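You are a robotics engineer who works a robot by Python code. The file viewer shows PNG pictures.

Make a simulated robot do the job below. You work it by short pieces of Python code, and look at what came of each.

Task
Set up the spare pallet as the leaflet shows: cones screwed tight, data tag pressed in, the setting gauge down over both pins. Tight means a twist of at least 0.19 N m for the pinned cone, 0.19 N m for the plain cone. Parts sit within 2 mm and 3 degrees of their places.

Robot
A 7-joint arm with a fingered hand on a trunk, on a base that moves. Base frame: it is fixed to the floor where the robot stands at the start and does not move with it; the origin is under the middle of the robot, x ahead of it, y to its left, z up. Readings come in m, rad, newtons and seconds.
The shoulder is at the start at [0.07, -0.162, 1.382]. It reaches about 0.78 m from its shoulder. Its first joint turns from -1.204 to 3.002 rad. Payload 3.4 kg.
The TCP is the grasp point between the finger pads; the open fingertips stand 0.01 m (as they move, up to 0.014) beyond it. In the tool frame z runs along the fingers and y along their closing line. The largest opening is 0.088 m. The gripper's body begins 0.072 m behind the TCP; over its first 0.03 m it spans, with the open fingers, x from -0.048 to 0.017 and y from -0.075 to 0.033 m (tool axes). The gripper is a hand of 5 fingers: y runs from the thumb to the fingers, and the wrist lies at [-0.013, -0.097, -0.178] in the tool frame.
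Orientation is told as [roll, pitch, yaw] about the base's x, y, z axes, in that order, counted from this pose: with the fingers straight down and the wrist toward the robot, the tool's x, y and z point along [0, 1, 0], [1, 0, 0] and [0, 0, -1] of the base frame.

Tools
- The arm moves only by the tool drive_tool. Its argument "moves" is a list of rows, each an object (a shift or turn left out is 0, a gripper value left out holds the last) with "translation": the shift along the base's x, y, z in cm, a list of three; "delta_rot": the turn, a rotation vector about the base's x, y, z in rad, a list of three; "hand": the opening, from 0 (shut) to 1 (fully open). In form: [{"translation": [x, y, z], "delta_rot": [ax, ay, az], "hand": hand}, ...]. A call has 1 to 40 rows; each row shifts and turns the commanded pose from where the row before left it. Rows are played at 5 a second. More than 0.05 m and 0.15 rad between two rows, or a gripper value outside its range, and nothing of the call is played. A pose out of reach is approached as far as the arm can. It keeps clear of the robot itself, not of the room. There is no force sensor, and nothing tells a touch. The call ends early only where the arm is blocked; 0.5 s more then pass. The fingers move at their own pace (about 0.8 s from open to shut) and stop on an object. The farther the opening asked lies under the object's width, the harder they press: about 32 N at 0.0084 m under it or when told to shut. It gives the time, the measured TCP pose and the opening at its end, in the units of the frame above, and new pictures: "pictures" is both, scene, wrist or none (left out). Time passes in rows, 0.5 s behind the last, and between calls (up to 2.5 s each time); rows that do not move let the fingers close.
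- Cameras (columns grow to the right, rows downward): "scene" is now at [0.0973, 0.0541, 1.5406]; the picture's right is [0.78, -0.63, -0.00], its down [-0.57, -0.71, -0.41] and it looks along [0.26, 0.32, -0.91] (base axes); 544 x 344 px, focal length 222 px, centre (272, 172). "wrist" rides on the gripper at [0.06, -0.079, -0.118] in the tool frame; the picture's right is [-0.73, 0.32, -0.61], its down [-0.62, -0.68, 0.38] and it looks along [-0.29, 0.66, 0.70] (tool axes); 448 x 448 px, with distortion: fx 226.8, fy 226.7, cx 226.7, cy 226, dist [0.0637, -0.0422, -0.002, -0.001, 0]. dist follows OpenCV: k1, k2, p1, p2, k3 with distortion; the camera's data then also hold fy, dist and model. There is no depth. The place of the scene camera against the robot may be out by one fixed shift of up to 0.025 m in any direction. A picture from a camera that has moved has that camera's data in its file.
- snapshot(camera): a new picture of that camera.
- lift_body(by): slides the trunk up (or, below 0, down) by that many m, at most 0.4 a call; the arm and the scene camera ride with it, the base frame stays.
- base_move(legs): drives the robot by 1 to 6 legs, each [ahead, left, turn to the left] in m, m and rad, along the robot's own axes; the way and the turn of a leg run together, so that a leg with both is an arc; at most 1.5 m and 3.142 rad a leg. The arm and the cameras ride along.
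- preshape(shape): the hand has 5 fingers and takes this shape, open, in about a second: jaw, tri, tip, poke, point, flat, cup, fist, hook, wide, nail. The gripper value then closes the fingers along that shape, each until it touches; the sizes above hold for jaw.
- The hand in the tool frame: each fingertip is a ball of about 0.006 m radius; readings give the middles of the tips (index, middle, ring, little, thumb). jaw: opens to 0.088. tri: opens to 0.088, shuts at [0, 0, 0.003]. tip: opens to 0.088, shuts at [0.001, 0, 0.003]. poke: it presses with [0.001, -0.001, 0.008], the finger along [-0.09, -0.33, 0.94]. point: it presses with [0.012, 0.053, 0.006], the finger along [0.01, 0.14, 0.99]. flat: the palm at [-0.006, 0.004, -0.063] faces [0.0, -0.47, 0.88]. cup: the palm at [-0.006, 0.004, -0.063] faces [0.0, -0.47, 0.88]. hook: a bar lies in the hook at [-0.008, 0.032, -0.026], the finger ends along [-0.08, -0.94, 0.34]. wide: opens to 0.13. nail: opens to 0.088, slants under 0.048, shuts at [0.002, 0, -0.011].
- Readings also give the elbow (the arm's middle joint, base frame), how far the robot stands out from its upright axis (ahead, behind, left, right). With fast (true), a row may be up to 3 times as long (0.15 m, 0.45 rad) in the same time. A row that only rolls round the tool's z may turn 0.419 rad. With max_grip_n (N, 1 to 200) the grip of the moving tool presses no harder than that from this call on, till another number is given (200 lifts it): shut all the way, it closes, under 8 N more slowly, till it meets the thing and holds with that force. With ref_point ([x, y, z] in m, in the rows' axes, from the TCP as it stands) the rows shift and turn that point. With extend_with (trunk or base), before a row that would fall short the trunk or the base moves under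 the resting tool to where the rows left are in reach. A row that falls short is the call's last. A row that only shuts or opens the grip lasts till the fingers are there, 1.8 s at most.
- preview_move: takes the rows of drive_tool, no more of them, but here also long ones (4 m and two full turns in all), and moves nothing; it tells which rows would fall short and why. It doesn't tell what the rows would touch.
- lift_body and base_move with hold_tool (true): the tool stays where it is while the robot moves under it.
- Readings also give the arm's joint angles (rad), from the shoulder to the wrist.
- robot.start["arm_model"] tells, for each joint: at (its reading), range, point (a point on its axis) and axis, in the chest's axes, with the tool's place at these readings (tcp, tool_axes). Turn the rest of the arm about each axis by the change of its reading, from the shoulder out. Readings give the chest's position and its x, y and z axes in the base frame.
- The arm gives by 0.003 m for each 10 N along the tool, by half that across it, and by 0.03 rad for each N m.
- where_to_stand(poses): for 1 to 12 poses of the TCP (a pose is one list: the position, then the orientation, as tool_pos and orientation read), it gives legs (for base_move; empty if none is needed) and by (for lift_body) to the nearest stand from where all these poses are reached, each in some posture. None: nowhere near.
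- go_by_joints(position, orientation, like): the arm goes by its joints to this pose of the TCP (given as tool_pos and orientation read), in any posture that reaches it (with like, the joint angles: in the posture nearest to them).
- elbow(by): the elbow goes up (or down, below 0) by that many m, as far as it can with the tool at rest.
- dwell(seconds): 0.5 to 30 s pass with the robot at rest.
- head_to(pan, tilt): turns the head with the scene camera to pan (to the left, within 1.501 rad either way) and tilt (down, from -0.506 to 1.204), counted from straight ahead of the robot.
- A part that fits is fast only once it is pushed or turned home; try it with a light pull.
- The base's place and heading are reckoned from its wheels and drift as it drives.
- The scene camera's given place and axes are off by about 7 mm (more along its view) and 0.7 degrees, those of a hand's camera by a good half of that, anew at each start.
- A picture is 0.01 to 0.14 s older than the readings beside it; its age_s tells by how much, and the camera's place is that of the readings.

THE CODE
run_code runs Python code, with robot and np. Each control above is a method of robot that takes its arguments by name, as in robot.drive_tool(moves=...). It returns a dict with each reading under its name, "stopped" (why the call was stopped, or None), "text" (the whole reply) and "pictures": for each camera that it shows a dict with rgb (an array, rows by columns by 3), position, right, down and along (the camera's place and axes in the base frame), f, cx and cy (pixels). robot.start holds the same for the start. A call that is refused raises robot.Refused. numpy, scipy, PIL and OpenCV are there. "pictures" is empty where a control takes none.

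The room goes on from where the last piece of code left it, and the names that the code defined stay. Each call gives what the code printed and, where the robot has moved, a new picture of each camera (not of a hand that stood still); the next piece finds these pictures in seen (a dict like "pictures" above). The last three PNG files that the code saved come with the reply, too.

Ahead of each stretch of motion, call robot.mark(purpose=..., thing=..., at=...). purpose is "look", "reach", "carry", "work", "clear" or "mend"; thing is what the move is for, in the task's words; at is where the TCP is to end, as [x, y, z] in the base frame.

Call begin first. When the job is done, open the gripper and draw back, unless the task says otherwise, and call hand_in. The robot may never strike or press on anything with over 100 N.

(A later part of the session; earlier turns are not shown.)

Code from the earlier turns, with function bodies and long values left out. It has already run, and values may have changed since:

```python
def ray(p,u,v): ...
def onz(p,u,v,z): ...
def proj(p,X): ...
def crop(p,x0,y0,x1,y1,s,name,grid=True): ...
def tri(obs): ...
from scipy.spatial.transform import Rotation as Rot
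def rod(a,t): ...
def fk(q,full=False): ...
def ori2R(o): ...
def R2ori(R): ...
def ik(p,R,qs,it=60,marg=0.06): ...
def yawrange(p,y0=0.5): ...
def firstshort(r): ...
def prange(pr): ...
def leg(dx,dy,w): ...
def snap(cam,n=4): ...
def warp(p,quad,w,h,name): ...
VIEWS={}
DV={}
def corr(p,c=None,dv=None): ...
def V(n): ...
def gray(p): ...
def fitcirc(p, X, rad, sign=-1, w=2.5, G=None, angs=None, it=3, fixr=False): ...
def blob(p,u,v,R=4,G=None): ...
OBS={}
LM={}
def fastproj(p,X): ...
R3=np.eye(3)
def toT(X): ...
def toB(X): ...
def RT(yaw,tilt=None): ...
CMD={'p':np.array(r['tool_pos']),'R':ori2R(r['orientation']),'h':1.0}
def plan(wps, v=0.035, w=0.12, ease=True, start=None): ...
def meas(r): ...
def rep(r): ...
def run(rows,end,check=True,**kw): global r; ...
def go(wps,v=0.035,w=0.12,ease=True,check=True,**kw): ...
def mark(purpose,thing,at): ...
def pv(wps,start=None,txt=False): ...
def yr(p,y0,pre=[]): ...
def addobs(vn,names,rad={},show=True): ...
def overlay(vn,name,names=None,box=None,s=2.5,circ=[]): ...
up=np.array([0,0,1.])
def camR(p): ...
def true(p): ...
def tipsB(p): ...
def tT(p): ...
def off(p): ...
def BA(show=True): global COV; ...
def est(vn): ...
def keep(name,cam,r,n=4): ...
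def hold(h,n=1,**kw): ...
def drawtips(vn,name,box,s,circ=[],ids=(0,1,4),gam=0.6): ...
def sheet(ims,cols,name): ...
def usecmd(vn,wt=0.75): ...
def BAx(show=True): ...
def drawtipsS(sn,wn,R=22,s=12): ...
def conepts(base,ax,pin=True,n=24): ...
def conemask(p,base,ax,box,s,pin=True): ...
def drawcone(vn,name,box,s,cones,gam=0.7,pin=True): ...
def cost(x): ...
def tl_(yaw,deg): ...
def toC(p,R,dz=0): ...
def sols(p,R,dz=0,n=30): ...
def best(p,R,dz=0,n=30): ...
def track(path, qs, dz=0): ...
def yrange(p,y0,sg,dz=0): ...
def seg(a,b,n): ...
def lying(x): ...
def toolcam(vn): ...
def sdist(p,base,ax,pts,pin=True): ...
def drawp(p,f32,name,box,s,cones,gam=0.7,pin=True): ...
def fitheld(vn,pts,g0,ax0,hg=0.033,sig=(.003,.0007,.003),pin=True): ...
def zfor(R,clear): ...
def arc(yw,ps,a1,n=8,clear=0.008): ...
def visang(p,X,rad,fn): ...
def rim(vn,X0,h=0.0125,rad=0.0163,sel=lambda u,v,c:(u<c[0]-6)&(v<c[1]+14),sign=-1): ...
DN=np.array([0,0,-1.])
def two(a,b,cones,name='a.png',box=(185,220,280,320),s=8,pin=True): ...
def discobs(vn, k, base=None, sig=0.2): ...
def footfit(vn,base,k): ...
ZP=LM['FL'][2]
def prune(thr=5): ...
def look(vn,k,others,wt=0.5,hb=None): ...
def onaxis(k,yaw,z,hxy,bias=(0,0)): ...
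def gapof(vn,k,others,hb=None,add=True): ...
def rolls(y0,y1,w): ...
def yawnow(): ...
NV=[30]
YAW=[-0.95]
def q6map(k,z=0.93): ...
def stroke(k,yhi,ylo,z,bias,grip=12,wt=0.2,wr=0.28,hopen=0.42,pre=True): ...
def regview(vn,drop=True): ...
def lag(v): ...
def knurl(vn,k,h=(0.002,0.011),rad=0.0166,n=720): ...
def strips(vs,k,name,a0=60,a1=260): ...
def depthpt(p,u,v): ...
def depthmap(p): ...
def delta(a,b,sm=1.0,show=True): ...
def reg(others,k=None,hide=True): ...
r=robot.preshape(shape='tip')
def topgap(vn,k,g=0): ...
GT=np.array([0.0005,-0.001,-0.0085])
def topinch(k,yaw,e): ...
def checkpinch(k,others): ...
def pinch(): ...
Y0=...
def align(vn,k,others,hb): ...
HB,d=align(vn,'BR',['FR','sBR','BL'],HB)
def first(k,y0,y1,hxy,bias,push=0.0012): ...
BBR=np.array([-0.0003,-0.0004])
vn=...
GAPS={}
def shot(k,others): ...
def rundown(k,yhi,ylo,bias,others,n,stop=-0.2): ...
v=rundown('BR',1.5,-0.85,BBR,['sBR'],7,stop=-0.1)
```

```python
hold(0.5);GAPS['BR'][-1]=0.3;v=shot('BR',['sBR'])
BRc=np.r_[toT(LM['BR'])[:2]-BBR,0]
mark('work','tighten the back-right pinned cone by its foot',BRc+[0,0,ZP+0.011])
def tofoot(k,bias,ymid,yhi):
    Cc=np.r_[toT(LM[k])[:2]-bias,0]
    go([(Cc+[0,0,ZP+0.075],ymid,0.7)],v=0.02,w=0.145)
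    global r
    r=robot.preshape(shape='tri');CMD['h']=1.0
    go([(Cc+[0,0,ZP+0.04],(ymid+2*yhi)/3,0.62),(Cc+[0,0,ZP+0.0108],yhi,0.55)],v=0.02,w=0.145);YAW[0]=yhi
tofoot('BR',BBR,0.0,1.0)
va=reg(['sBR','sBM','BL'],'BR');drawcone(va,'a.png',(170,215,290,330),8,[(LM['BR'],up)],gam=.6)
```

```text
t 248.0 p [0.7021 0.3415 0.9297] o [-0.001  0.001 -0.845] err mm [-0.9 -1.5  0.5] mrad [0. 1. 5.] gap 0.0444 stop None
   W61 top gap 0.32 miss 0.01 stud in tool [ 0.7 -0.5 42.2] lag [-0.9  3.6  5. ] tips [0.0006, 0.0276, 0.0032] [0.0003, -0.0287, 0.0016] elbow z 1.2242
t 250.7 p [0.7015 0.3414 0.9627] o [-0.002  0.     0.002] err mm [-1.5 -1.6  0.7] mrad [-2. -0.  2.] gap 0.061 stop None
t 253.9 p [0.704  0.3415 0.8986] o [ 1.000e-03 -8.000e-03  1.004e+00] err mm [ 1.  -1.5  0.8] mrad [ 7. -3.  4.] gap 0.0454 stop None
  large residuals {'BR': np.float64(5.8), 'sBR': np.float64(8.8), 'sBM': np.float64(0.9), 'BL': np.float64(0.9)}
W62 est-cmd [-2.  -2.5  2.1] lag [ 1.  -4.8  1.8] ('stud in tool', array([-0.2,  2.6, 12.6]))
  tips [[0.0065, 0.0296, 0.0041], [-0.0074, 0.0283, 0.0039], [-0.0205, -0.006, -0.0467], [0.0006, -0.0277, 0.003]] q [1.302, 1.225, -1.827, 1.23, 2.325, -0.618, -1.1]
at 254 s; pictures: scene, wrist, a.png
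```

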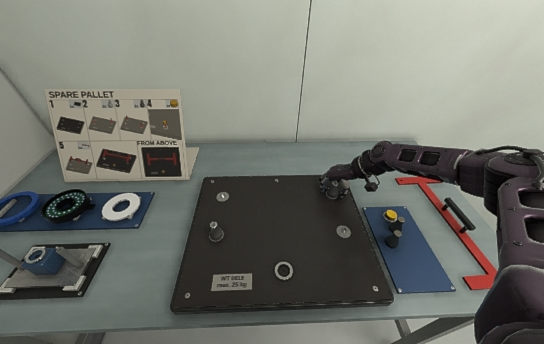

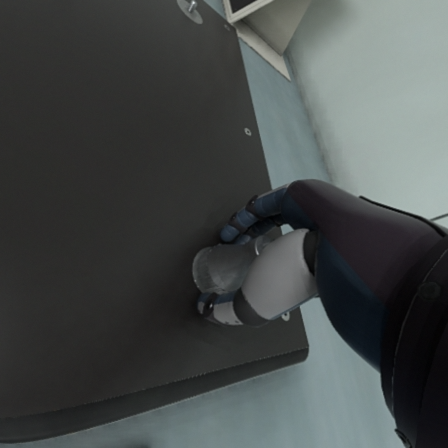

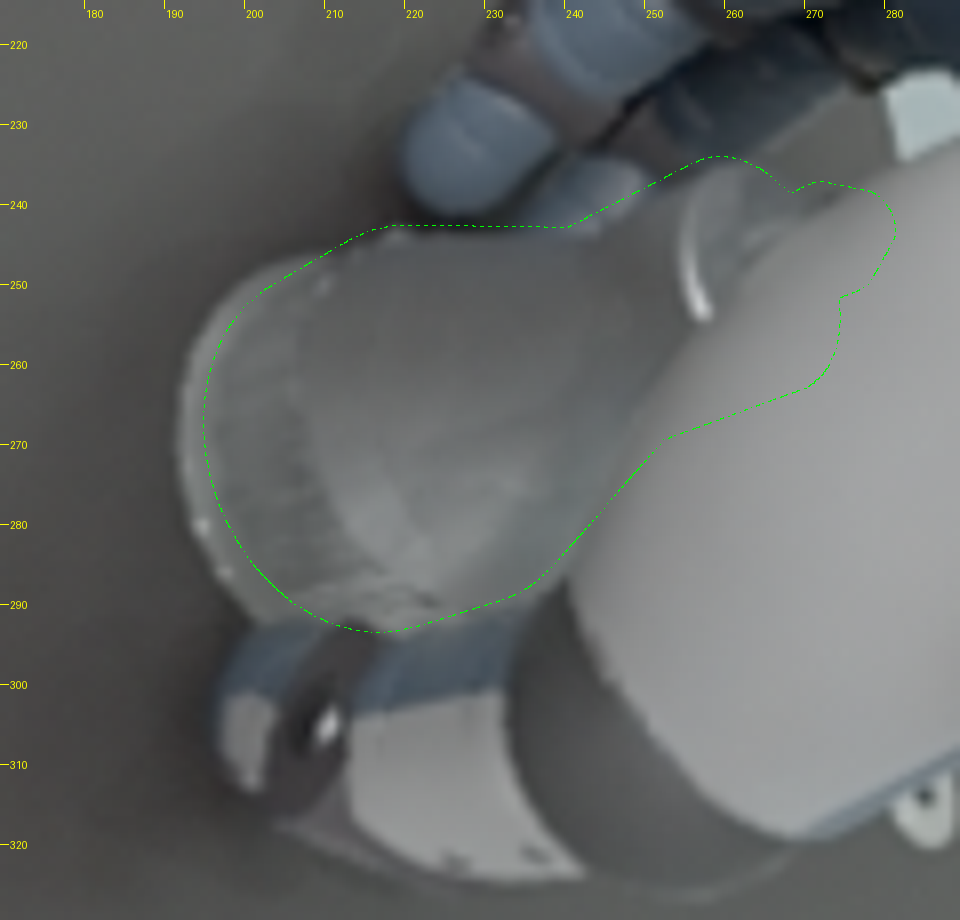

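```python
def load():
    e=toT(np.array(r['tool_pos'])-CMD['p'])*1e3;er=toT(Rot.from_matrix(ori2R(r['orientation'])@CMD['R'].T).as_rotvec())*1e3
    return er[2],np.hypot(*e[:2]),r['fingertips'][4][0]*1e3
def tighten(ylo,step=0.6,close=True):
    y=YAW[0]
    while y>ylo+0.05:
        y1=max(ylo,y-step)
        if run(([{'hand':0.0}] if close else [])+rolls(y,y1,0.15),{'R':RT(y1),'h':0.0},max_grip_n=200) is None:return None
        close=False;y=YAW[0]=y1;L=load();print('   load',np.round(L,1),[r['fingertips'][i] for i in(0,1,4)])
        if L[0]>13 or L[2]<-7 or L[1]>5:return True
    return False
res=tighten(-0.8);print(res)
vb=reg([],'BR');drawp(toolcam(vb),VIEWS[vb]['f32'],'a.png',(185,225,275,320),7,[],gam=.6)
```

```text
t 255.8 p [0.7035 0.3403 0.8988] o [ 0.001 -0.001  0.409] err mm [ 0.6 -2.7  1. ] mrad [ 1. -1.  9.] gap 0.0194 stop None
   load [ 9.3  2.8 -1.4] [[0.0088, 0.0177, 0.0037], [-0.008, 0.0161, 0.0033], [-0.0014, -0.0175, 0.0015]]
t 257.2 p [0.7024 0.3402 0.898 ] o [-0.003 -0.005 -0.198] err mm [-0.5 -2.8  0.2] mrad [-4. -4.  2.] gap 0.0195 stop None
   load [ 2.3  2.9 -0.5] [[0.0056, 0.0185, 0.0032], [-0.008, 0.0161, 0.0033], [-0.0005, -0.0179, 0.0023]]
t 258.5 p [0.7008 0.3425 0.8981] o [ 0.002 -0.003 -0.796] err mm [-2.1 -0.6  0.3] mrad [-1. -4.  4.] gap 0.0194 stop None
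   load [ 4.3  2.2 -1.2] [[0.0056, 0.0185, 0.0032], [-0.008, 0.0161, 0.0033], [-0.0012, -0.018, 0.0016]]
False
W63 est-cmd [-1.  -0.8 -0.6] lag [-0.5 -3.3  4.7] ('stud in tool', array([0.8, 0.2, 9.9]))
  tips [[0.0056, 0.0185, 0.0032], [-0.008, 0.0161, 0.0033], [-0.0212, -0.0031, -0.0555], [-0.0012, -0.018, 0.0016]] q [1.374, 1.077, -1.881, 1.606, 0.777, -1.293, 2.002]
at 258 s; pictures: scene, wrist, a.png
```

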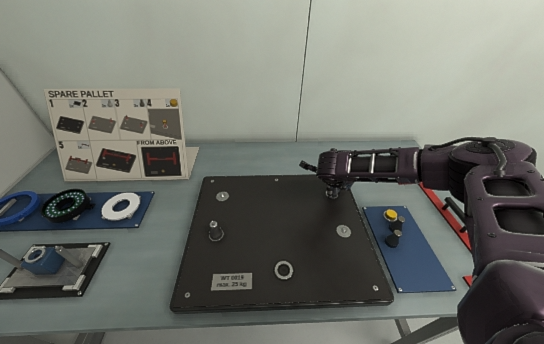

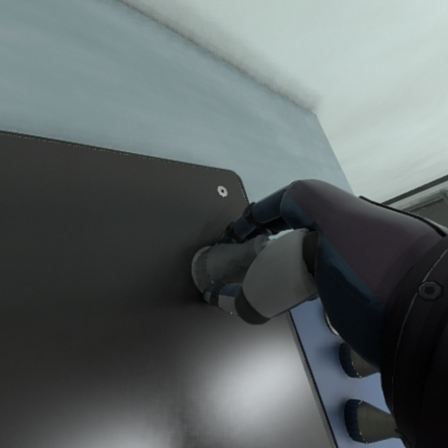

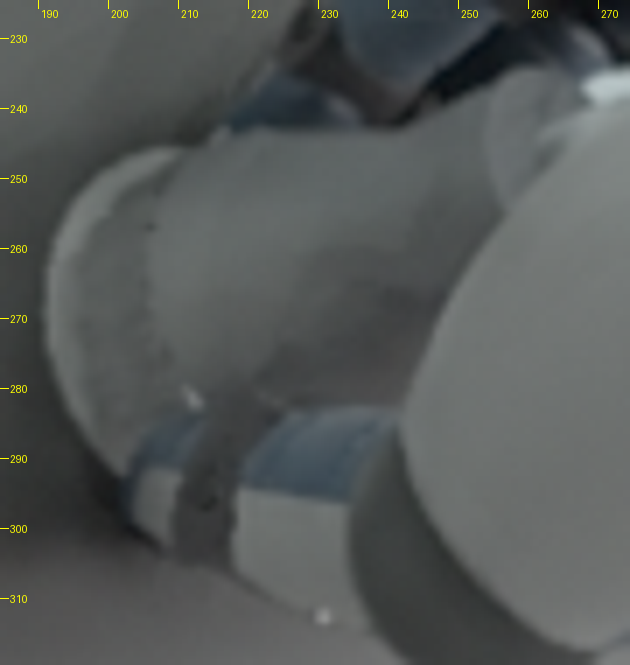

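```python
def back(yhi,h=0.56):
    y=YAW[0];res=run([{'hand':h}]+rolls(y,yhi,0.28),{'R':RT(yhi),'h':h})
    if res is None or 'out of reach' in res['text']:print('SHORT');return False
    YAW[0]=yhi;return True
res=back(1.45) and tighten(-0.85,step=1.15);print(res)
if res is False:
    res=back(1.45) and tighten(-0.85,step=0.58);print(res)
vb=reg([],'BR');drawp(toolcam(vb),VIEWS[vb]['f32'],'a.png',(185,225,275,320),7,[],gam=.6)
```

```text
t 262.9 p [0.7044 0.3406 0.8974] o [ 1.00e-03 -3.00e-03  1.45e+00] err mm [ 1.4 -2.4 -0.4] mrad [3. 1. 0.] gap 0.0489 stop None
t 266.3 p [0.7027 0.3403 0.8978] o [-0.002  0.001  0.303] err mm [-0.3 -2.7 -0. ] mrad [-2.  0.  3.] gap 0.019 stop None
   load [ 3.3  2.7 -0.4] [[0.0059, 0.0177, 0.0022], [-0.0063, 0.0168, 0.0037], [-0.0004, -0.0176, 0.0025]]
t 268.4 p [0.7016 0.3422 0.8975] o [-0.001 -0.001 -0.844] err mm [-1.4 -0.9 -0.3] mrad [-1.  0.  6.] gap 0.0182 stop None
   load [ 6.3  1.7 -6.1] [[0.0091, 0.0177, 0.0027], [-0.0139, 0.013, 0.0022], [-0.0061, -0.0155, 0.0009]]
False
t 271.9 p [0.7037 0.3419 0.8978] o [-0.006 -0.005  1.456] err mm [ 0.7 -1.2 -0. ] mrad [ 4. -7.  6.] gap 0.0485 stop None
t 274.5 p [0.7041 0.3413 0.8981] o [ 0.002 -0.006  0.867] err mm [ 1.2 -1.8  0.3] mrad [ 6. -2. -3.] gap 0.0187 stop None
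   load [-2.7  2.1  0.4] [[0.0079, 0.0169, 0.0029], [-0.0028, 0.0177, 0.0024], [0.0004, -0.0194, 0.0014]]
t 275.9 p [0.7038 0.3412 0.898 ] o [ 0.004 -0.002  0.295] err mm [ 0.9 -1.9  0.2] mrad [ 4. -1.  5.] gap 0.0186 stop None
   load [5.3 2.1 0.8] [[0.0079, 0.0169, 0.0029], [-0.0037, 0.0165, 0.0032], [0.0008, -0.0193, 0.0025]]
t 277.2 p [0.7038 0.3412 0.898 ] o [-0.002 -0.006 -0.291] err mm [ 0.8 -1.9  0.2] mrad [-4. -5. -1.] gap 0.0184 stop None
   load [-0.7  2.   0.8] [[0.0084, 0.0157, 0.0031], [-0.0045, 0.0177, 0.0036], [0.0008, -0.0193, 0.0025]]
t 278.6 p [0.7029 0.3415 0.8978] o [ 0.     0.001 -0.851] err mm [-0.  -1.5 -0. ] mrad [ 1.  1. -1.] gap 0.0182 stop None
   load [-0.7  1.5  0.8] [[0.0084, 0.0157, 0.0031], [-0.0045, 0.0177, 0.0036], [0.0008, -0.0193, 0.0025]]
False
W64 est-cmd [ 0.1 -0.5  0. ] lag [-1.  -1.4 -1.7] ('stud in tool', array([-0.2, -0.3, 10.5]))
  tips [[0.0084, 0.0157, 0.0031], [-0.0045, 0.0177, 0.0036], [-0.0199, -0.0045, -0.0548], [0.0008, -0.0193, 0.0025]] q [1.262, 1.061, -1.737, 1.567, 0.757, -1.349, 1.998]
at 279 s; pictures: scene, wrist, a.png
```

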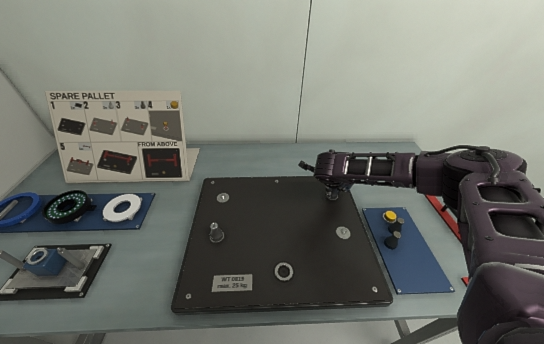

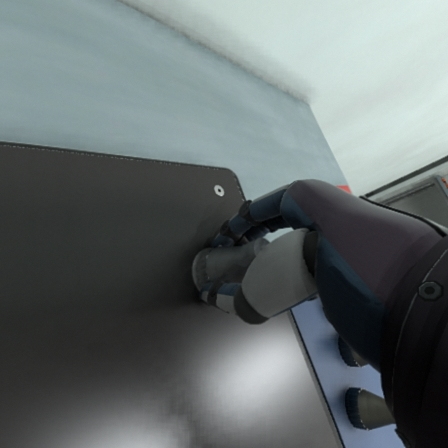

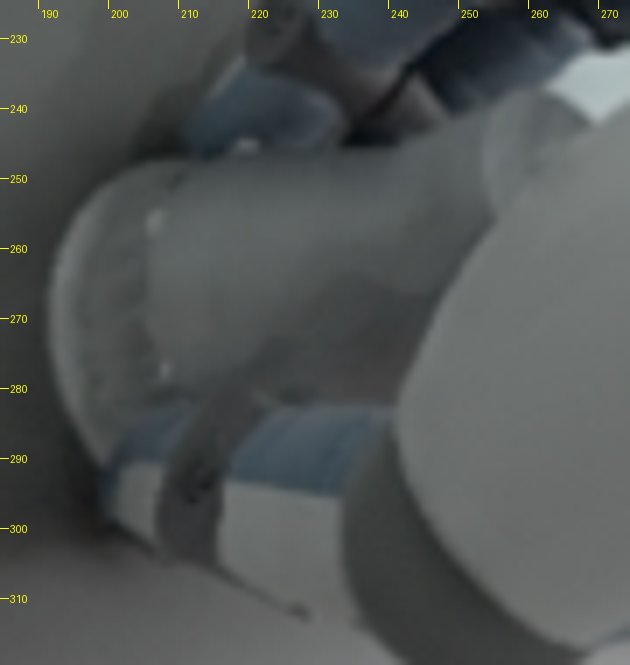

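```python
res=back(1.45) and tighten(-0.85,step=0.58);print(res)
vb=reg([],'BR');drawp(toolcam(vb),VIEWS[vb]['f32'],'a.png',(185,225,275,320),7,[],gam=.6)
```

```text
t 282.1 p [0.704  0.3406 0.8986] o [-1.000e-03 -6.000e-03  1.452e+00] err mm [ 1.1 -2.5  0.8] mrad [ 6. -2.  2.] gap 0.0489 stop None
t 284.9 p [0.7015 0.3415 0.8983] o [ 0.003 -0.002  0.879] err mm [-1.4 -1.5  0.5] mrad [3. 1. 9.] gap 0.0179 stop None
   load [ 9.3  2.1 -4.1] [[0.0098, 0.0159, 0.0031], [-0.0109, 0.0161, 0.0033], [-0.0041, -0.0173, 0.0017]]
t 286.3 p [0.7039 0.3413 0.8984] o [ 0.004 -0.01   0.305] err mm [ 0.9 -1.8  0.6] mrad [ 7. -8. 15.] gap 0.0176 stop None
   load [15.3  2.  -9.4] [[0.0101, 0.0155, 0.0027], [-0.0046, 0.0173, 0.0028], [-0.0094, -0.016, 0.0014]]
True
W65 est-cmd [ 0.1 -0.4 -0.3] lag [ 5.3 -9.5 14.4] ('stud in tool', array([ 0.1, -0.5, 10.2]))
  tips [[0.0101, 0.0155, 0.0027], [-0.0046, 0.0173, 0.0028], [-0.021, -0.0039, -0.0554], [-0.0094, -0.016, 0.0014]] q [1.337, 1.283, -1.913, 1.557, 0.953, -0.442, 0.81]
at 286 s; pictures: scene, wrist, a.png
```

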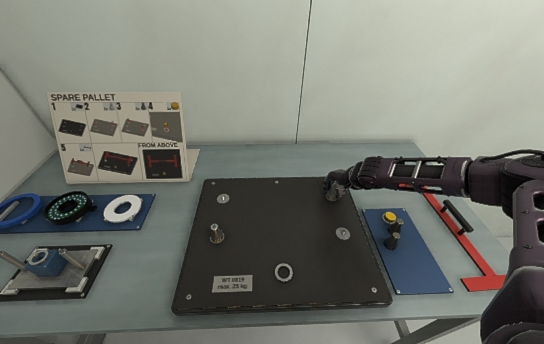

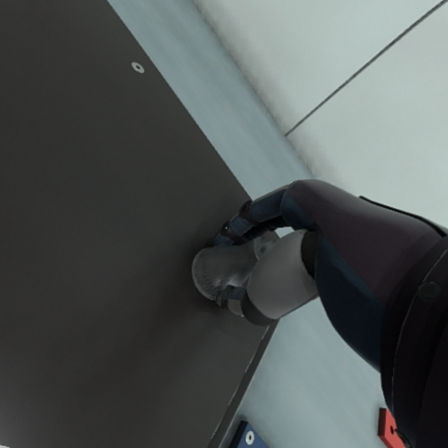

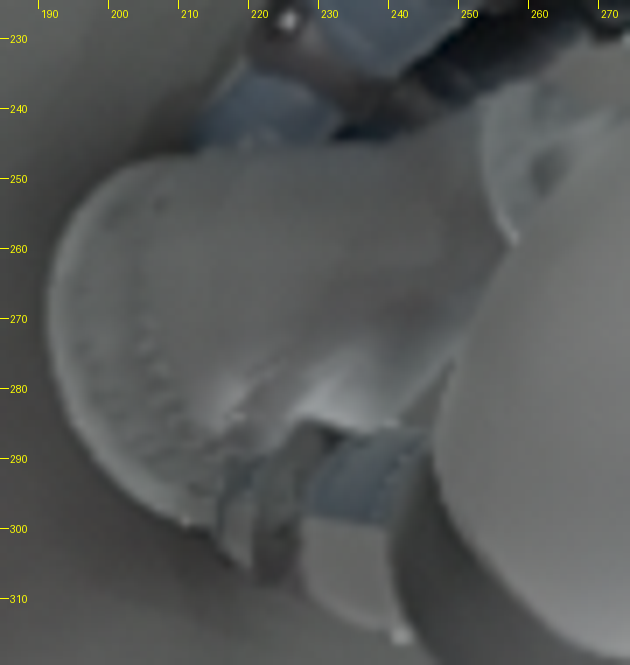

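```python
def finish(k,extra,others=[]):
    if extra:
        y=YAW[0];run(rolls(y,y-extra,0.12),{'R':RT(y-extra)});YAW[0]=y-extra;print('   load',np.round(load(),1),[r['fingertips'][i] for i in(0,1,4)])
    a=reg(others,k);hold(0.62);b=reg(others,k);d=delta(a,b);Rr=R3@est(a)[1];s=Rr.T@d[:3]
    print('side force N',round(np.hypot(*s[:2])/0.15,1),'twist Nm: raw',round(-d[5]/30,2),'less side-force share',round((-d[5]-2.7*max(0,-s[0]))/30,2))
    sheet([drawp(toolcam(v),VIEWS[v]['f32'],'a.png',(185,225,275,320),7,[],gam=.6) for v in(a,b)],2,'a.png')
finish('BR',0.25,['sBM'])
```

```text
t 287.5 p [0.7043 0.3409 0.8983] o [-0.002 -0.007  0.057] err mm [ 1.3 -2.2  0.5] mrad [-2. -7. 17.] gap 0.0171 stop None
   load [17.3  2.5 -9.6] [[0.0099, 0.015, 0.0026], [-0.0046, 0.0173, 0.0028], [-0.0096, -0.0164, 0.0018]]
W66 est-cmd [ 0.7 -1.1 -0.5] lag [-3.6 -7.5 18.1] ('stud in tool', array([ 0.8, -1. , 10. ]))
  tips [[0.0099, 0.015, 0.0026], [-0.0046, 0.0173, 0.0028], [-0.021, -0.0039, -0.0554], [-0.0096, -0.0164, 0.0018]] q [1.271, 1.267, -1.819, 1.627, 0.71, -0.658, 1.222]
t 289.0 p [0.7042 0.3408 0.8987] o [-0.001 -0.004  0.039] err mm [ 1.3 -2.3  0.9] mrad [-1. -4. -1.] gap 0.0557 stop None
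W67 est-cmd [-0.1 -1.   0.1] lag [-3.2 -4.5  2.5] ('stud in tool', array([ 0.7, -0.2, 10.6]))
  tips [[0.0077, 0.034, 0.0031], [-0.0065, 0.0339, 0.0027], [-0.0206, -0.0054, -0.047], [0.0003, -0.0349, 0.0034]] q [1.271, 1.265, -1.817, 1.627, 0.712, -0.672, 1.234]
W66 -> W67 shift in tool mm [ 0.02 -0.84 -0.82] turn mrad (table axes) [ -0.18   2.76 -15.64] sd [0.02 0.04 0.02 0.21 0.31 0.15] n 11446
side force N 5.6 twist Nm: raw 0.52 less side-force share 0.52
at 289 s; pictures: scene, wrist, a.png
```

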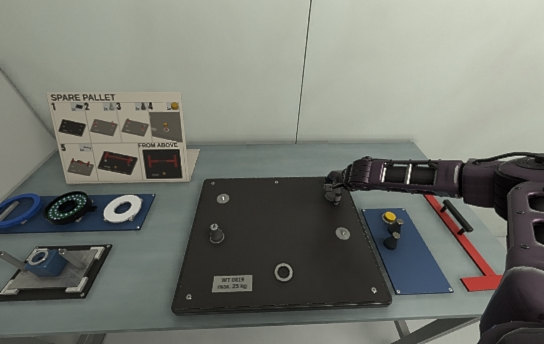

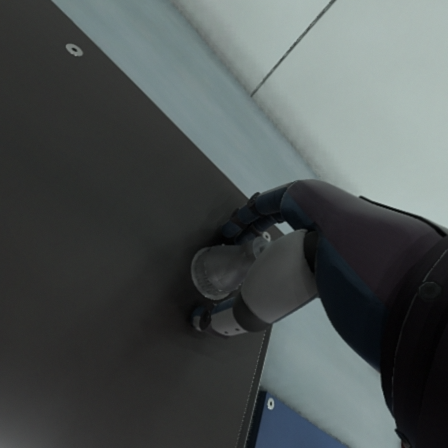

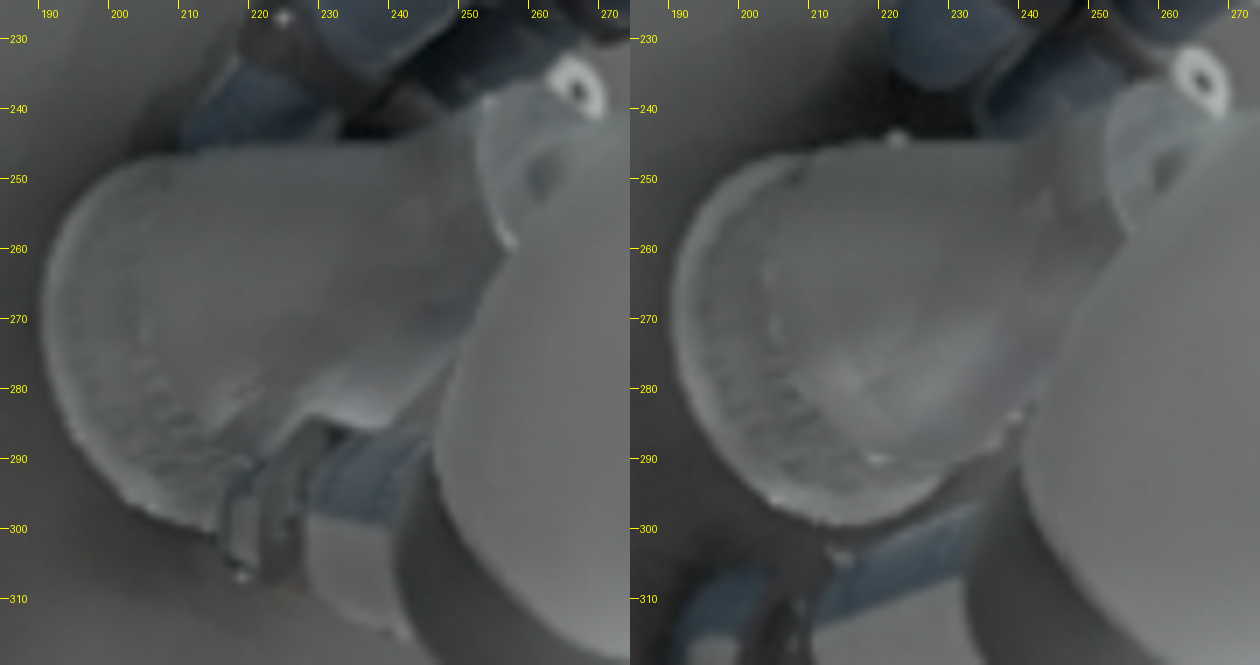

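```python
mark('clear','pinned cone, back right',BRc+[0,0,ZP+0.08])
go([(BRc+[0,0,ZP+0.082],0.1,0.7)],v=0.03)
r=robot.preshape(shape='tip');CMD['h']=1.0
v=reg(['sBR','sBM'],'BR');topgap(v,'BR')
k2=toT(LM['k2']);mark('reach','plain cone',[k2[0],k2[1],0.908])
go([([0.64,0.26,0.975],0.2,0.7),([k2[0],k2[1],0.955],0.3,0.5)],v=0.04);YAW[0]=0.3
def approach(k,others):
    vn='W%d'%NV[0];NV[0]+=1;keep(vn,'wrist',r);usecmd(vn,0.5);DV[vn]=np.zeros(6);VIEWS[vn]['sig']=1
    addobs(vn,others+[k])
    for o in list(OBS):
        if o[0]==vn:OBS[o]=(OBS[o][0],OBS[o][1]*0.6)
    BA(False);x,R=est(vn);e=x-CMD['p'];print('est-cmd',toT(e)*1e3,toT(LM[k]),lag(vn));return vn,e
vn,e=approach('k2',['FR','k1','sBR'])
overlay(vn,'a.png',names=['k1','k2','FR','BR','tFL','tBL','sBR','tag'])
```

```text
t 290.3 p [0.702  0.3421 0.97  ] o [0.    0.    0.102] err mm [-1. -1.  1.] mrad [0. 0. 2.] gap 0.0612 stop None
W68 est-cmd [-1.4 -0.3  0.3] lag [-1.7  1.1  2.3] ('stud in tool', array([-0.1,  1.2, 82. ]))
  tips [[-0.0001, 0.0474, 0.0026], [-0.0074, -0.0026, -0.0363], [-0.0208, -0.0064, -0.0462], [-0.0002, -0.0496, 0.0006]] q [1.44, 1.374, -1.751, 1.752, 0.946, -0.815, 0.951]
  top gap -1.04 miss px 0.03
t 293.4 p [0.5788 0.1843 0.9547] o [-0.006 -0.003  0.306] err mm [-1.4 -1.4 -0.3] mrad [-5. -5.  6.] gap 0.0477 stop None
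W69 FR [ 41.7 141.2] -> [ 41.68 139.39] r 0.0191 0.11 72
W69 k1 [127.7 283.9] -> [127.58 281.81] r 0.0088 0.11 72
W69 sBR [214.2 132.9] -> [213.73 132.07]
W69 k2 [195.5 279.2] -> [195.02 276.96] r 0.0088 0.12 48
cost 153.0 dof 376 wrist [ 0.3 -0.8 -5.2 -3.6 -3.6  4.8] +- [0.2 0.2 0.4 0.9 1.  0.9]
est-cmd [-1.73543686 -1.7441008  -0.37050462] [0.58022153 0.18590238 0.91645132] [-4.5 -5.4  3.7]
at 293 s; pictures: scene, wrist, a.png
```

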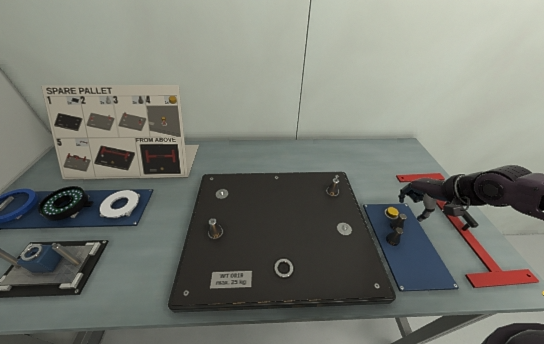

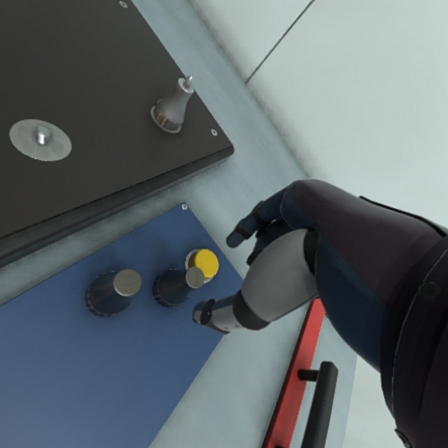

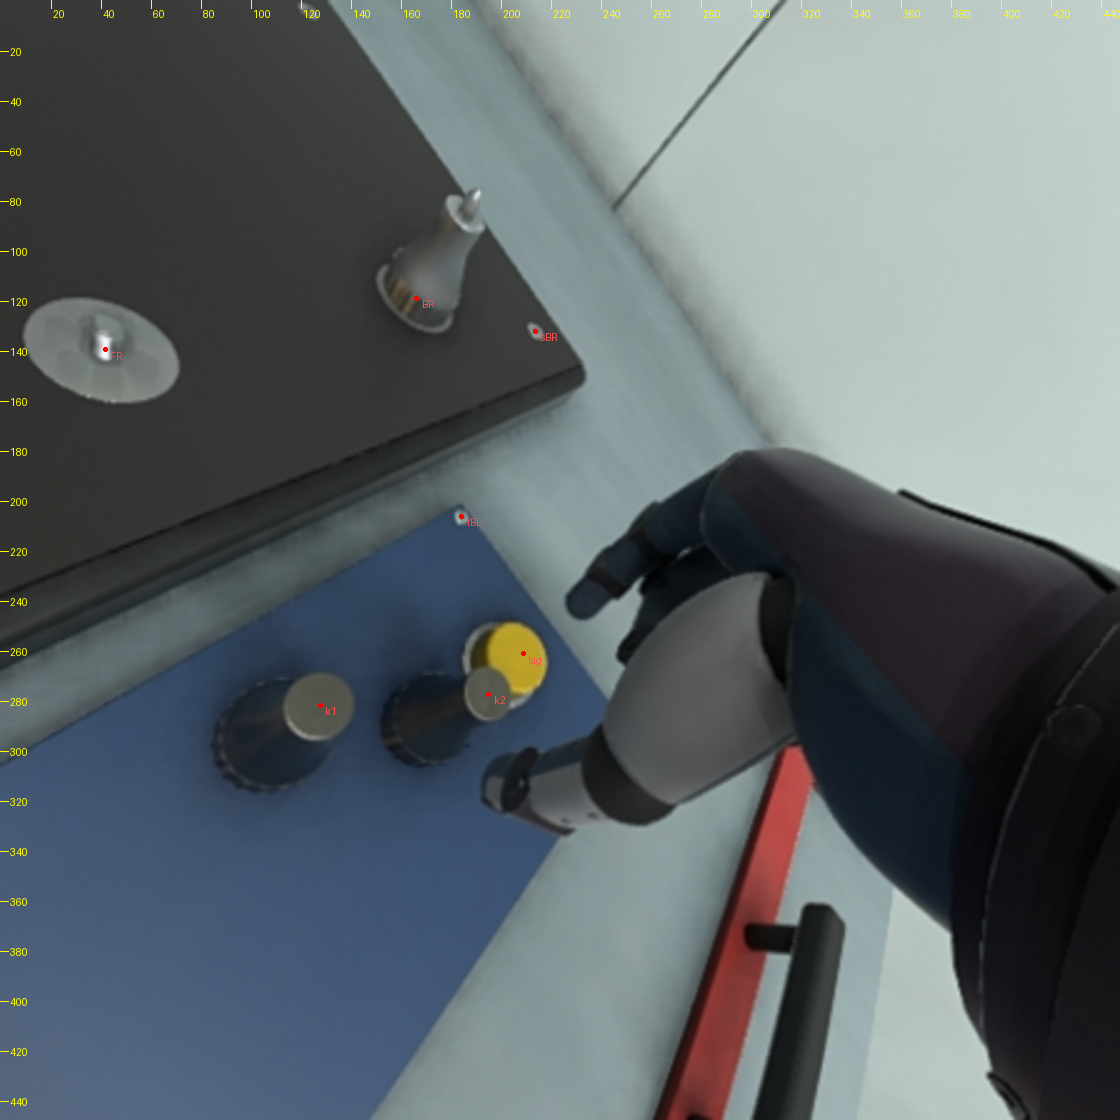

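```python
topinch('k2',0.3,e*0.7)
v,g=checkpinch('k2',['FR','k1','sBR'])
BL=toT(LM['BL']);c0=toT(CMD['p'])
print(pv([(c0+[0,0,0.045],0.3),(c0+[0.01,0.03,0.055],0.35),([0.63,0.35,0.962],0.6),([0.68,0.6,0.955],1.2),([BL[0],BL[1],0.945],1.4),([BL[0],BL[1],0.932],1.4),([BL[0],BL[1],0.932],-0.65),([BL[0],BL[1],0.898],1.4),([BL[0],BL[1],0.898],-0.65)],txt=True)[1][:250])
```

```text
t 294.7 p [0.581  0.1842 0.9077] o [-0.003 -0.002  0.303] err mm [-1.5 -2.8 -0.5] mrad [-2. -3.  3.] gap 0.0274 stop None
W70 est-cmd [-1.2 -2.3 -0.4] top in tool: map [ 1.5 -0.6 -8.7] direct [ 1.5 -0.4 -8.7] 0.15782216173243538 35 [[-0.0005, 0.0205, 0.0035], [0.0, -0.0212, 0.0026]]
every row is in reach
fingertips at the last pose, as now bent (base frame): [[0.432, 0.89, 0.895], [0.407, 0.89, 0.939], [0.4, 0.878, 0.946], [0.396, 0.869, 0.951], [0.391, 0.902, 0.896]]
at 295 s; pictures: scene, wrist, a.png
```

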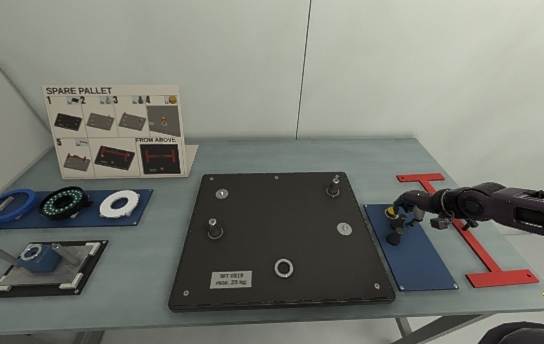

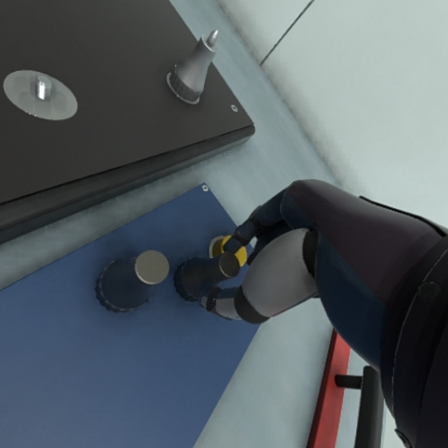

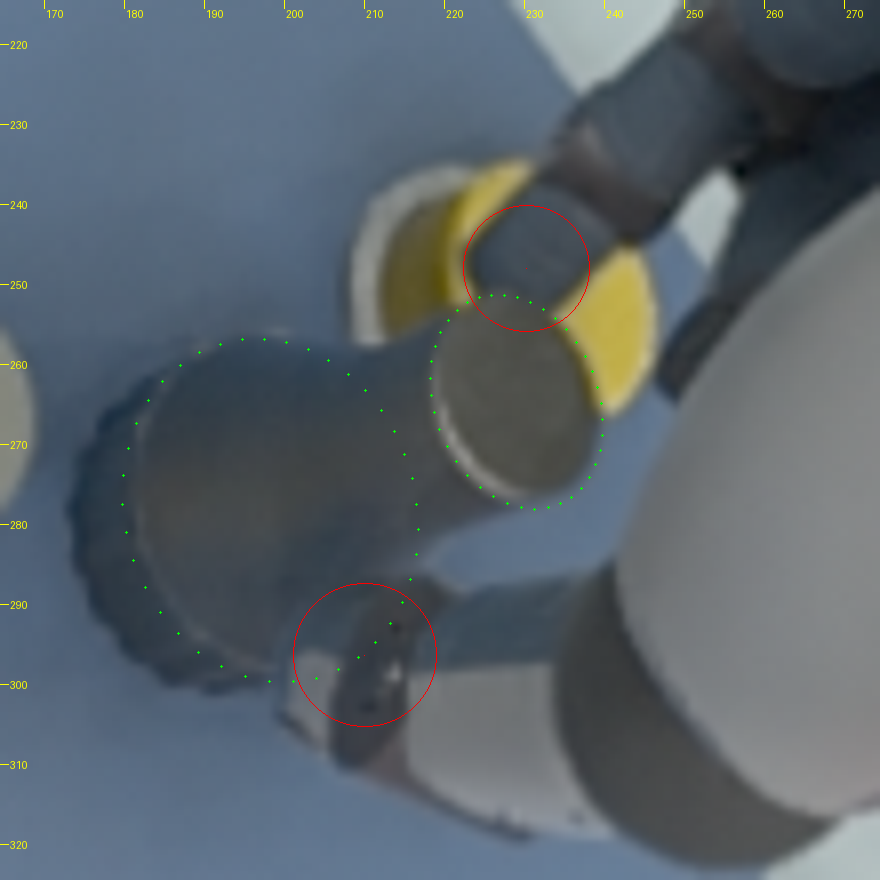

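```python
print({k:toT(v).round(4) for k,v in LM.items()}); print(GT, ZP)
```

```text
{'BL': array([0.7064, 0.6891, 0.8874]), 'BR': array([0.7026, 0.3427, 0.8874]), 'FL': array([0.5713, 0.6906, 0.8873]), 'FR': array([0.5674, 0.3441, 0.8873]), 'sBL': array([0.7741, 0.7304, 0.8878]), 'sBM': array([0.7718, 0.5153, 0.8877]), 'sBR': array([0.7696, 0.31  , 0.8876]), 'sFL': array([0.4239, 0.7341, 0.8876]), 'sFR': array([0.4189, 0.3136, 0.8877]), 'sock': array([0.4661, 0.5185, 0.8937]), 'tFL': array([0.419 , 0.2475, 0.8677]), 'tFR': array([0.4172, 0.1317, 0.8869]), 'tBL': array([0.6581, 0.2454, 0.8677]), 'p1': array([0.4828, 0.1973, 0.9165]), 'p2': array([0.5374, 0.1481, 0.9165]), 'k1': array([0.5383, 0.2161, 0.9166]), 'k2': array([0.5802, 0.1859, 0.9165]), 'tag': array([0.6286, 0.1799, 0.8794]), 'c1': array([0.5977, 0.4567, 0.9373]), 'c2': array([0.6021, 0.5125, 0.9357])}
[ 0.0005 -0.001  -0.0085] 0.8870240103657897
at 295 s; pictures: none, as the robot has not moved
```

```python
c0=toT(CMD['p']+RT(0.3)@[0.0011,0,0])
mark('reach','plain black cone',c0)
go([(c0,0.3,None)])
g=np.array([0.0004,-0.0005,g[2]])
vn,top,ok=pinch();print(ok,r['finger_gap'])
drawtips(vn,'a.png',(165,215,275,325),8,ids=(0,4))
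```

```text
t 295.7 p [0.5827 0.1862 0.9094] o [-0.004 -0.003  0.304] err mm [ 0.5 -1.8  1.2] mrad [-3. -4.  4.] gap 0.0282 stop None
t 296.8 p [0.5828 0.1864 0.909 ] o [-0.003 -0.002  0.304] err mm [ 0.6 -1.6  0.8] mrad [-2. -3.  4.] gap 0.0123 stop None
t 297.5 p [0.5826 0.1865 0.9092] o [-0.001 -0.002  0.303] err mm [ 0.4 -1.5  1. ] mrad [-0. -2.  3.] gap 0.0101 stop None
[[0.0004, 0.0095, 0.0042], [0.0001, -0.015, 0.0015]]
top in tool [-0.6 -1.8 -8.7]
True 0.0101
at 297 s; pictures: scene, wrist, a.png
```

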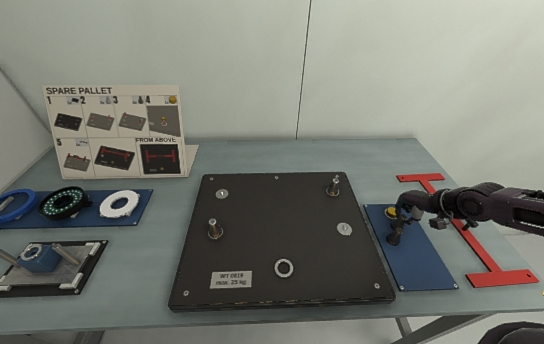

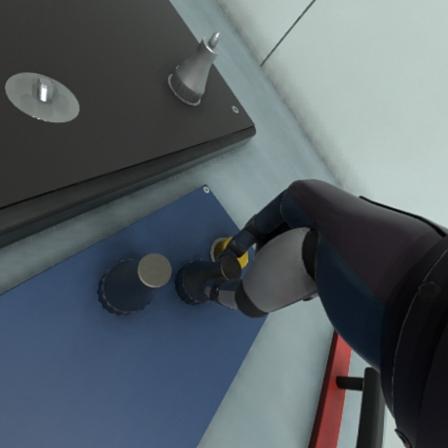

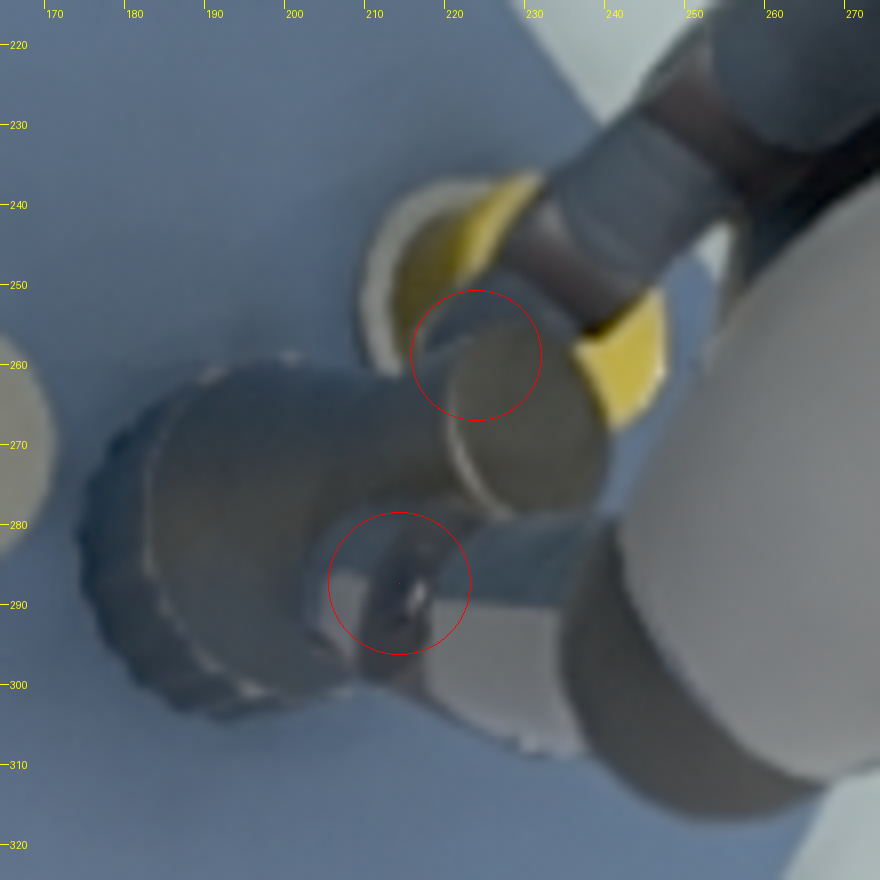

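```python
for k,v in VIEWS.items():
    if k.startswith('W') and 'gap' in v and v['gap']<0.017: print(k,round(v['gap'],4),v['tips'][0],v['tips'][4])
p=toolcam(vn)
drawp(p,VIEWS[vn]['f32'],'a.png',(165,225,265,325),9,[(np.r_[top[:2],top[2]+0.05],np.array([0,0,-1.]))],gam=.5,pin=False)
```

```text
W8 0.011 [0.0078 0.0092 0.0023] [ 0.0002 -0.0181  0.0023]
W9 0.0 [0.0068 0.0017 0.0036] [-0.0003 -0.0026  0.001 ]
W10 0.0 [0.0068 0.0017 0.0036] [-0.0003 -0.0026  0.001 ]
W14 0.0154 [0.0063 0.0131 0.0027] [ 0.0011 -0.0105  0.0029]
W24 0.0123 [0.0003 0.011  0.0028] [ 0.     -0.0135  0.0034]
W25 0.0116 [0.0003 0.011  0.0028] [-0.0002 -0.0132  0.0024]
W26 0.012 [-0.0002  0.0105  0.003 ] [ 0.0007 -0.0129  0.0012]
W27 0.012 [-0.0002  0.0105  0.003 ] [ 0.0007 -0.0129  0.0023]
W28 0.0123 [0.0011 0.0094 0.0027] [ 0.0004 -0.015   0.0013]
W29 0.0125 [0.     0.011  0.0028] [ 0.001  -0.0128  0.0018]
W30 0.0115 [-0.0003  0.0111  0.0037] [-0.0009 -0.0138  0.0012]
W32 0.0111 [0.0006 0.0109 0.0045] [-0.0002 -0.0127  0.002 ]
W33 0.0131 [-0.0001  0.0111  0.0032] [-0.0002 -0.0127  0.002 ]
W34 0.012 [0.001  0.0122 0.0037] [ 0.0011 -0.012   0.0031]
W35 0.0104 [0.     0.0108 0.0038] [-0.0002 -0.0127  0.0022]
W36 0.0089 [0.0009 0.0096 0.0048] [ 0.0007 -0.0133  0.0016]
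W37 0.0125 [0.0007 0.0109 0.0026] [ 0.0016 -0.012   0.0009]
W38 0.0167 [0.0091 0.0101 0.0031] [ 0.0009 -0.0115  0.0022]
W44 0.0159 [0.0078 0.0093 0.0017] [-0.0177 -0.0145 -0.0024]
W49 0.0136 [-0.0003  0.0123  0.0031] [ 0.0001 -0.012   0.002 ]
W50 0.0148 [0.002  0.0131 0.0036] [-0.0009 -0.0107  0.002 ]
W51 0.0126 [0.0022 0.0131 0.0026] [ 0.003  -0.0109  0.0026]
W52 0.0137 [0.0022 0.0131 0.0026] [ 0.0002 -0.0112  0.0018]
W53 0.014 [0.0026 0.012  0.0029] [ 0.0011 -0.0126  0.0012]
W54 0.0126 [0.0012 0.0123 0.0035] [-0.0008 -0.0124  0.0023]
W55 0.0128 [0.0012 0.0123 0.0035] [ 0.0004 -0.0119  0.0029]
W56 0.0143 [0.     0.0115 0.0032] [-0.0009 -0.0128  0.0021]
W57 0.0125 [0.0022 0.0111 0.0029] [ 0.0012 -0.0129  0.0029]
W58 0.012 [-0.0003  0.0121  0.0037] [-0.0001 -0.0132  0.0027]
W59 0.0116 [0.0012 0.0123 0.003 ] [ 0.0008 -0.0123  0.0021]
W60 0.0053 [0.0037 0.0046 0.0037] [ 0.0047 -0.0024 -0.0002]
W71 0.0101 [0.0004 0.0095 0.0042] [ 0.0001 -0.015   0.0015]
at 297 s; pictures: a.png
```

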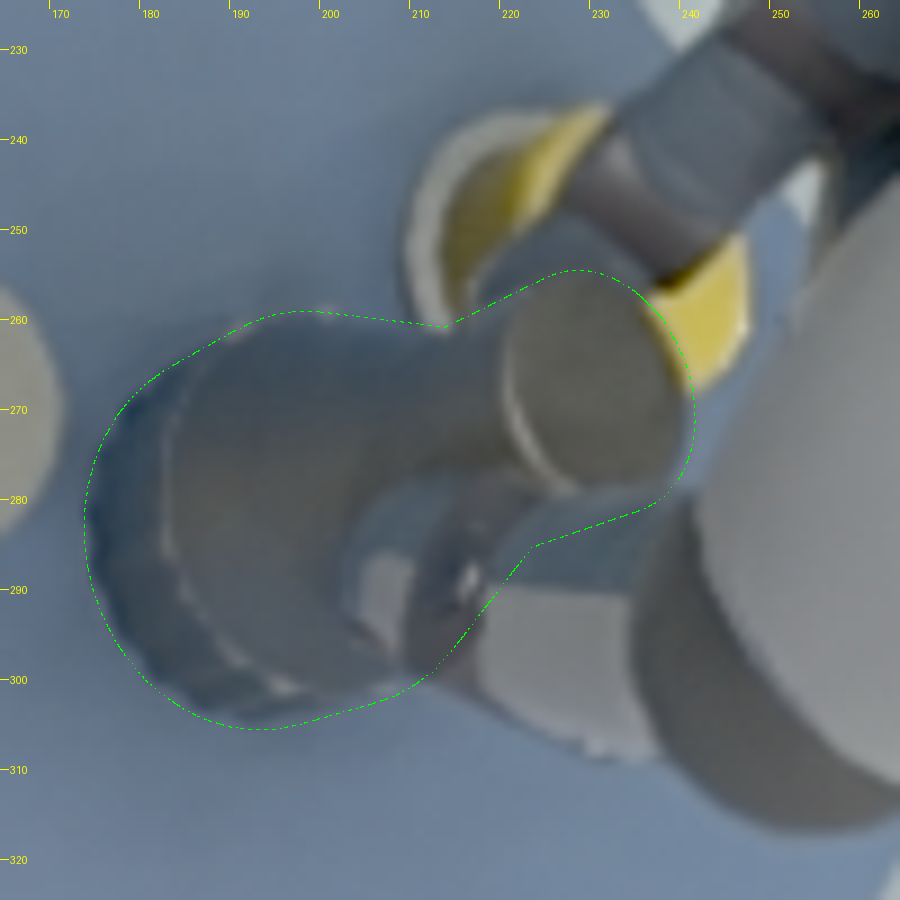

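```python
HBz=g[2]+0.05; HB=np.r_[top[:2],HBz];Y0=1.4
c0=toT(CMD['p']);hv=toT(LM['BL']+0.016*up-RT(Y0)@HB);print(hv)
mark('carry','plain black cone',hv-[0,0,0.013])
res=go([(c0+[0,0,0.045],0.3,None),(c0+[.01,.03,.055],0.3,None),([0.63,0.35,0.962],0.6,None),([0.68,0.6,0.955],1.2,None),(hv,Y0,None)],v=0.026,w=0.1)
if res:
    YAW[0]=Y0
    vn='W%d'%NV[0];NV[0]+=1;keep(vn,'wrist',r);usecmd(vn,0.5);DV[vn]=np.zeros(6);VIEWS[vn]['sig']=1
    print(r['fingertips'][0],r['fingertips'][4],r['joint angles'],r['elbow'])
    overlay(vn,'a.png',s=2)
```

```text
[0.70609877 0.69100267 0.94475544]
t 303.4 p [0.7065 0.6907 0.946 ] o [-4.000e-03 -1.000e-03  1.401e+00] err mm [ 0.4 -0.3  1.2] mrad [ 0. -4.  1.] gap 0.0096 stop None
[0.0004, 0.0095, 0.0042] [0.0011, -0.0138, 0.0017] [1.332, 0.48, -1.501, 1.014, 1.784, -0.871, -0.649] [0.3396, 0.5704, 1.1678]
at 303 s; pictures: scene, wrist, a.png
```

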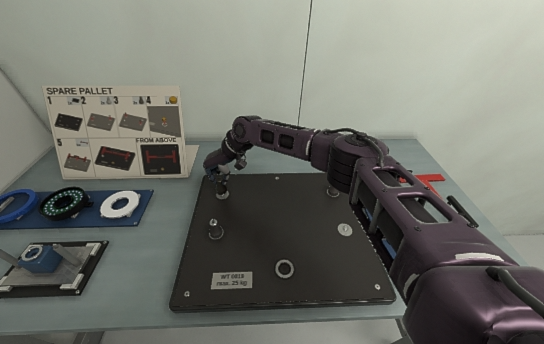

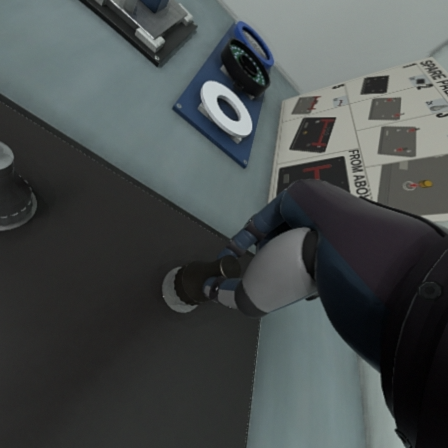

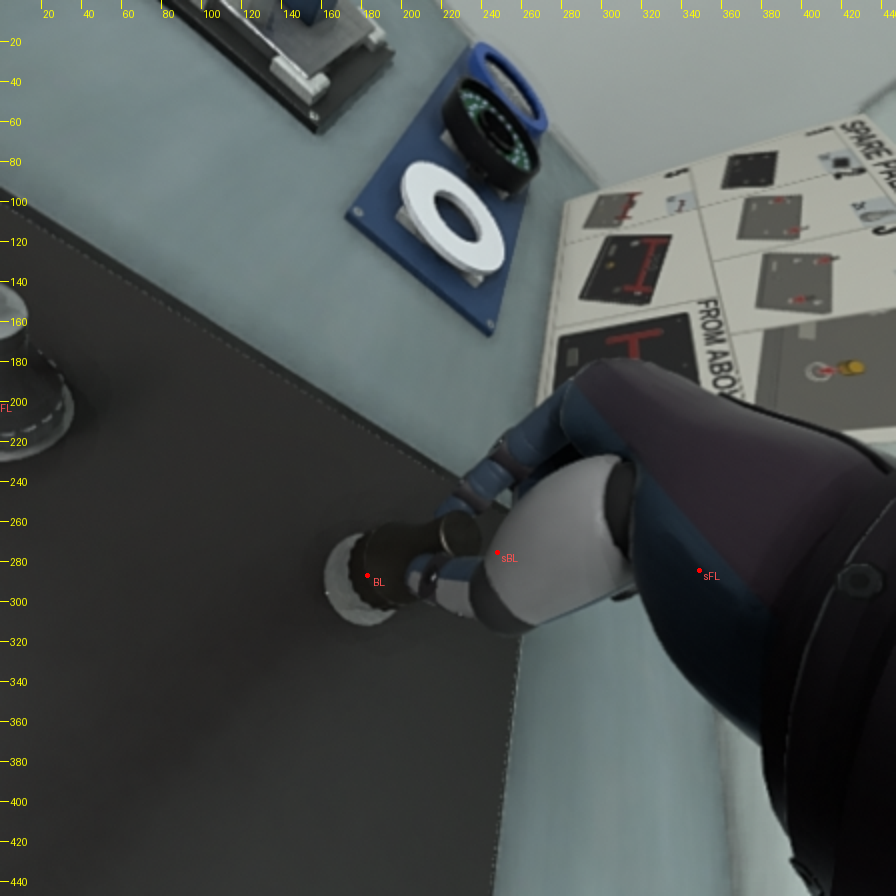

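```python
vh=vn
HB2,d=align(vh,'BL',[],HB)
x,R=est(vh)
p=V(vh)
drawtips(vh,'a.png',(150,240,250,330),9,circ=[(LM['BL'],.0192),(x+R@HB2,.0168),(x+R@(HB-[0,0,.05]),.009)],ids=(0,4),gam=.5)
drawtips(vh,'b.png',(0,130,70,240),8,circ=[(LM['FL'],.0192),(LM['FL']+0.0125*up,.0168)],ids=(0,4),gam=.5)
```

```text
cost 153.3 dof 378 wrist [ 0.3 -0.8 -5.1 -3.6 -3.6  4.9] +- [0.2 0.2 0.4 0.9 1.  0.9]
est-cmd [-0.2  0.5  0.4] foot in tool [ 0.1 -2.2 41.3] 0.26 35 top in tool [ 0.2 -1.3 -8.7] foot-stud [-0.8  0.3 16.4]
at 303 s; pictures: a.png, b.png
```

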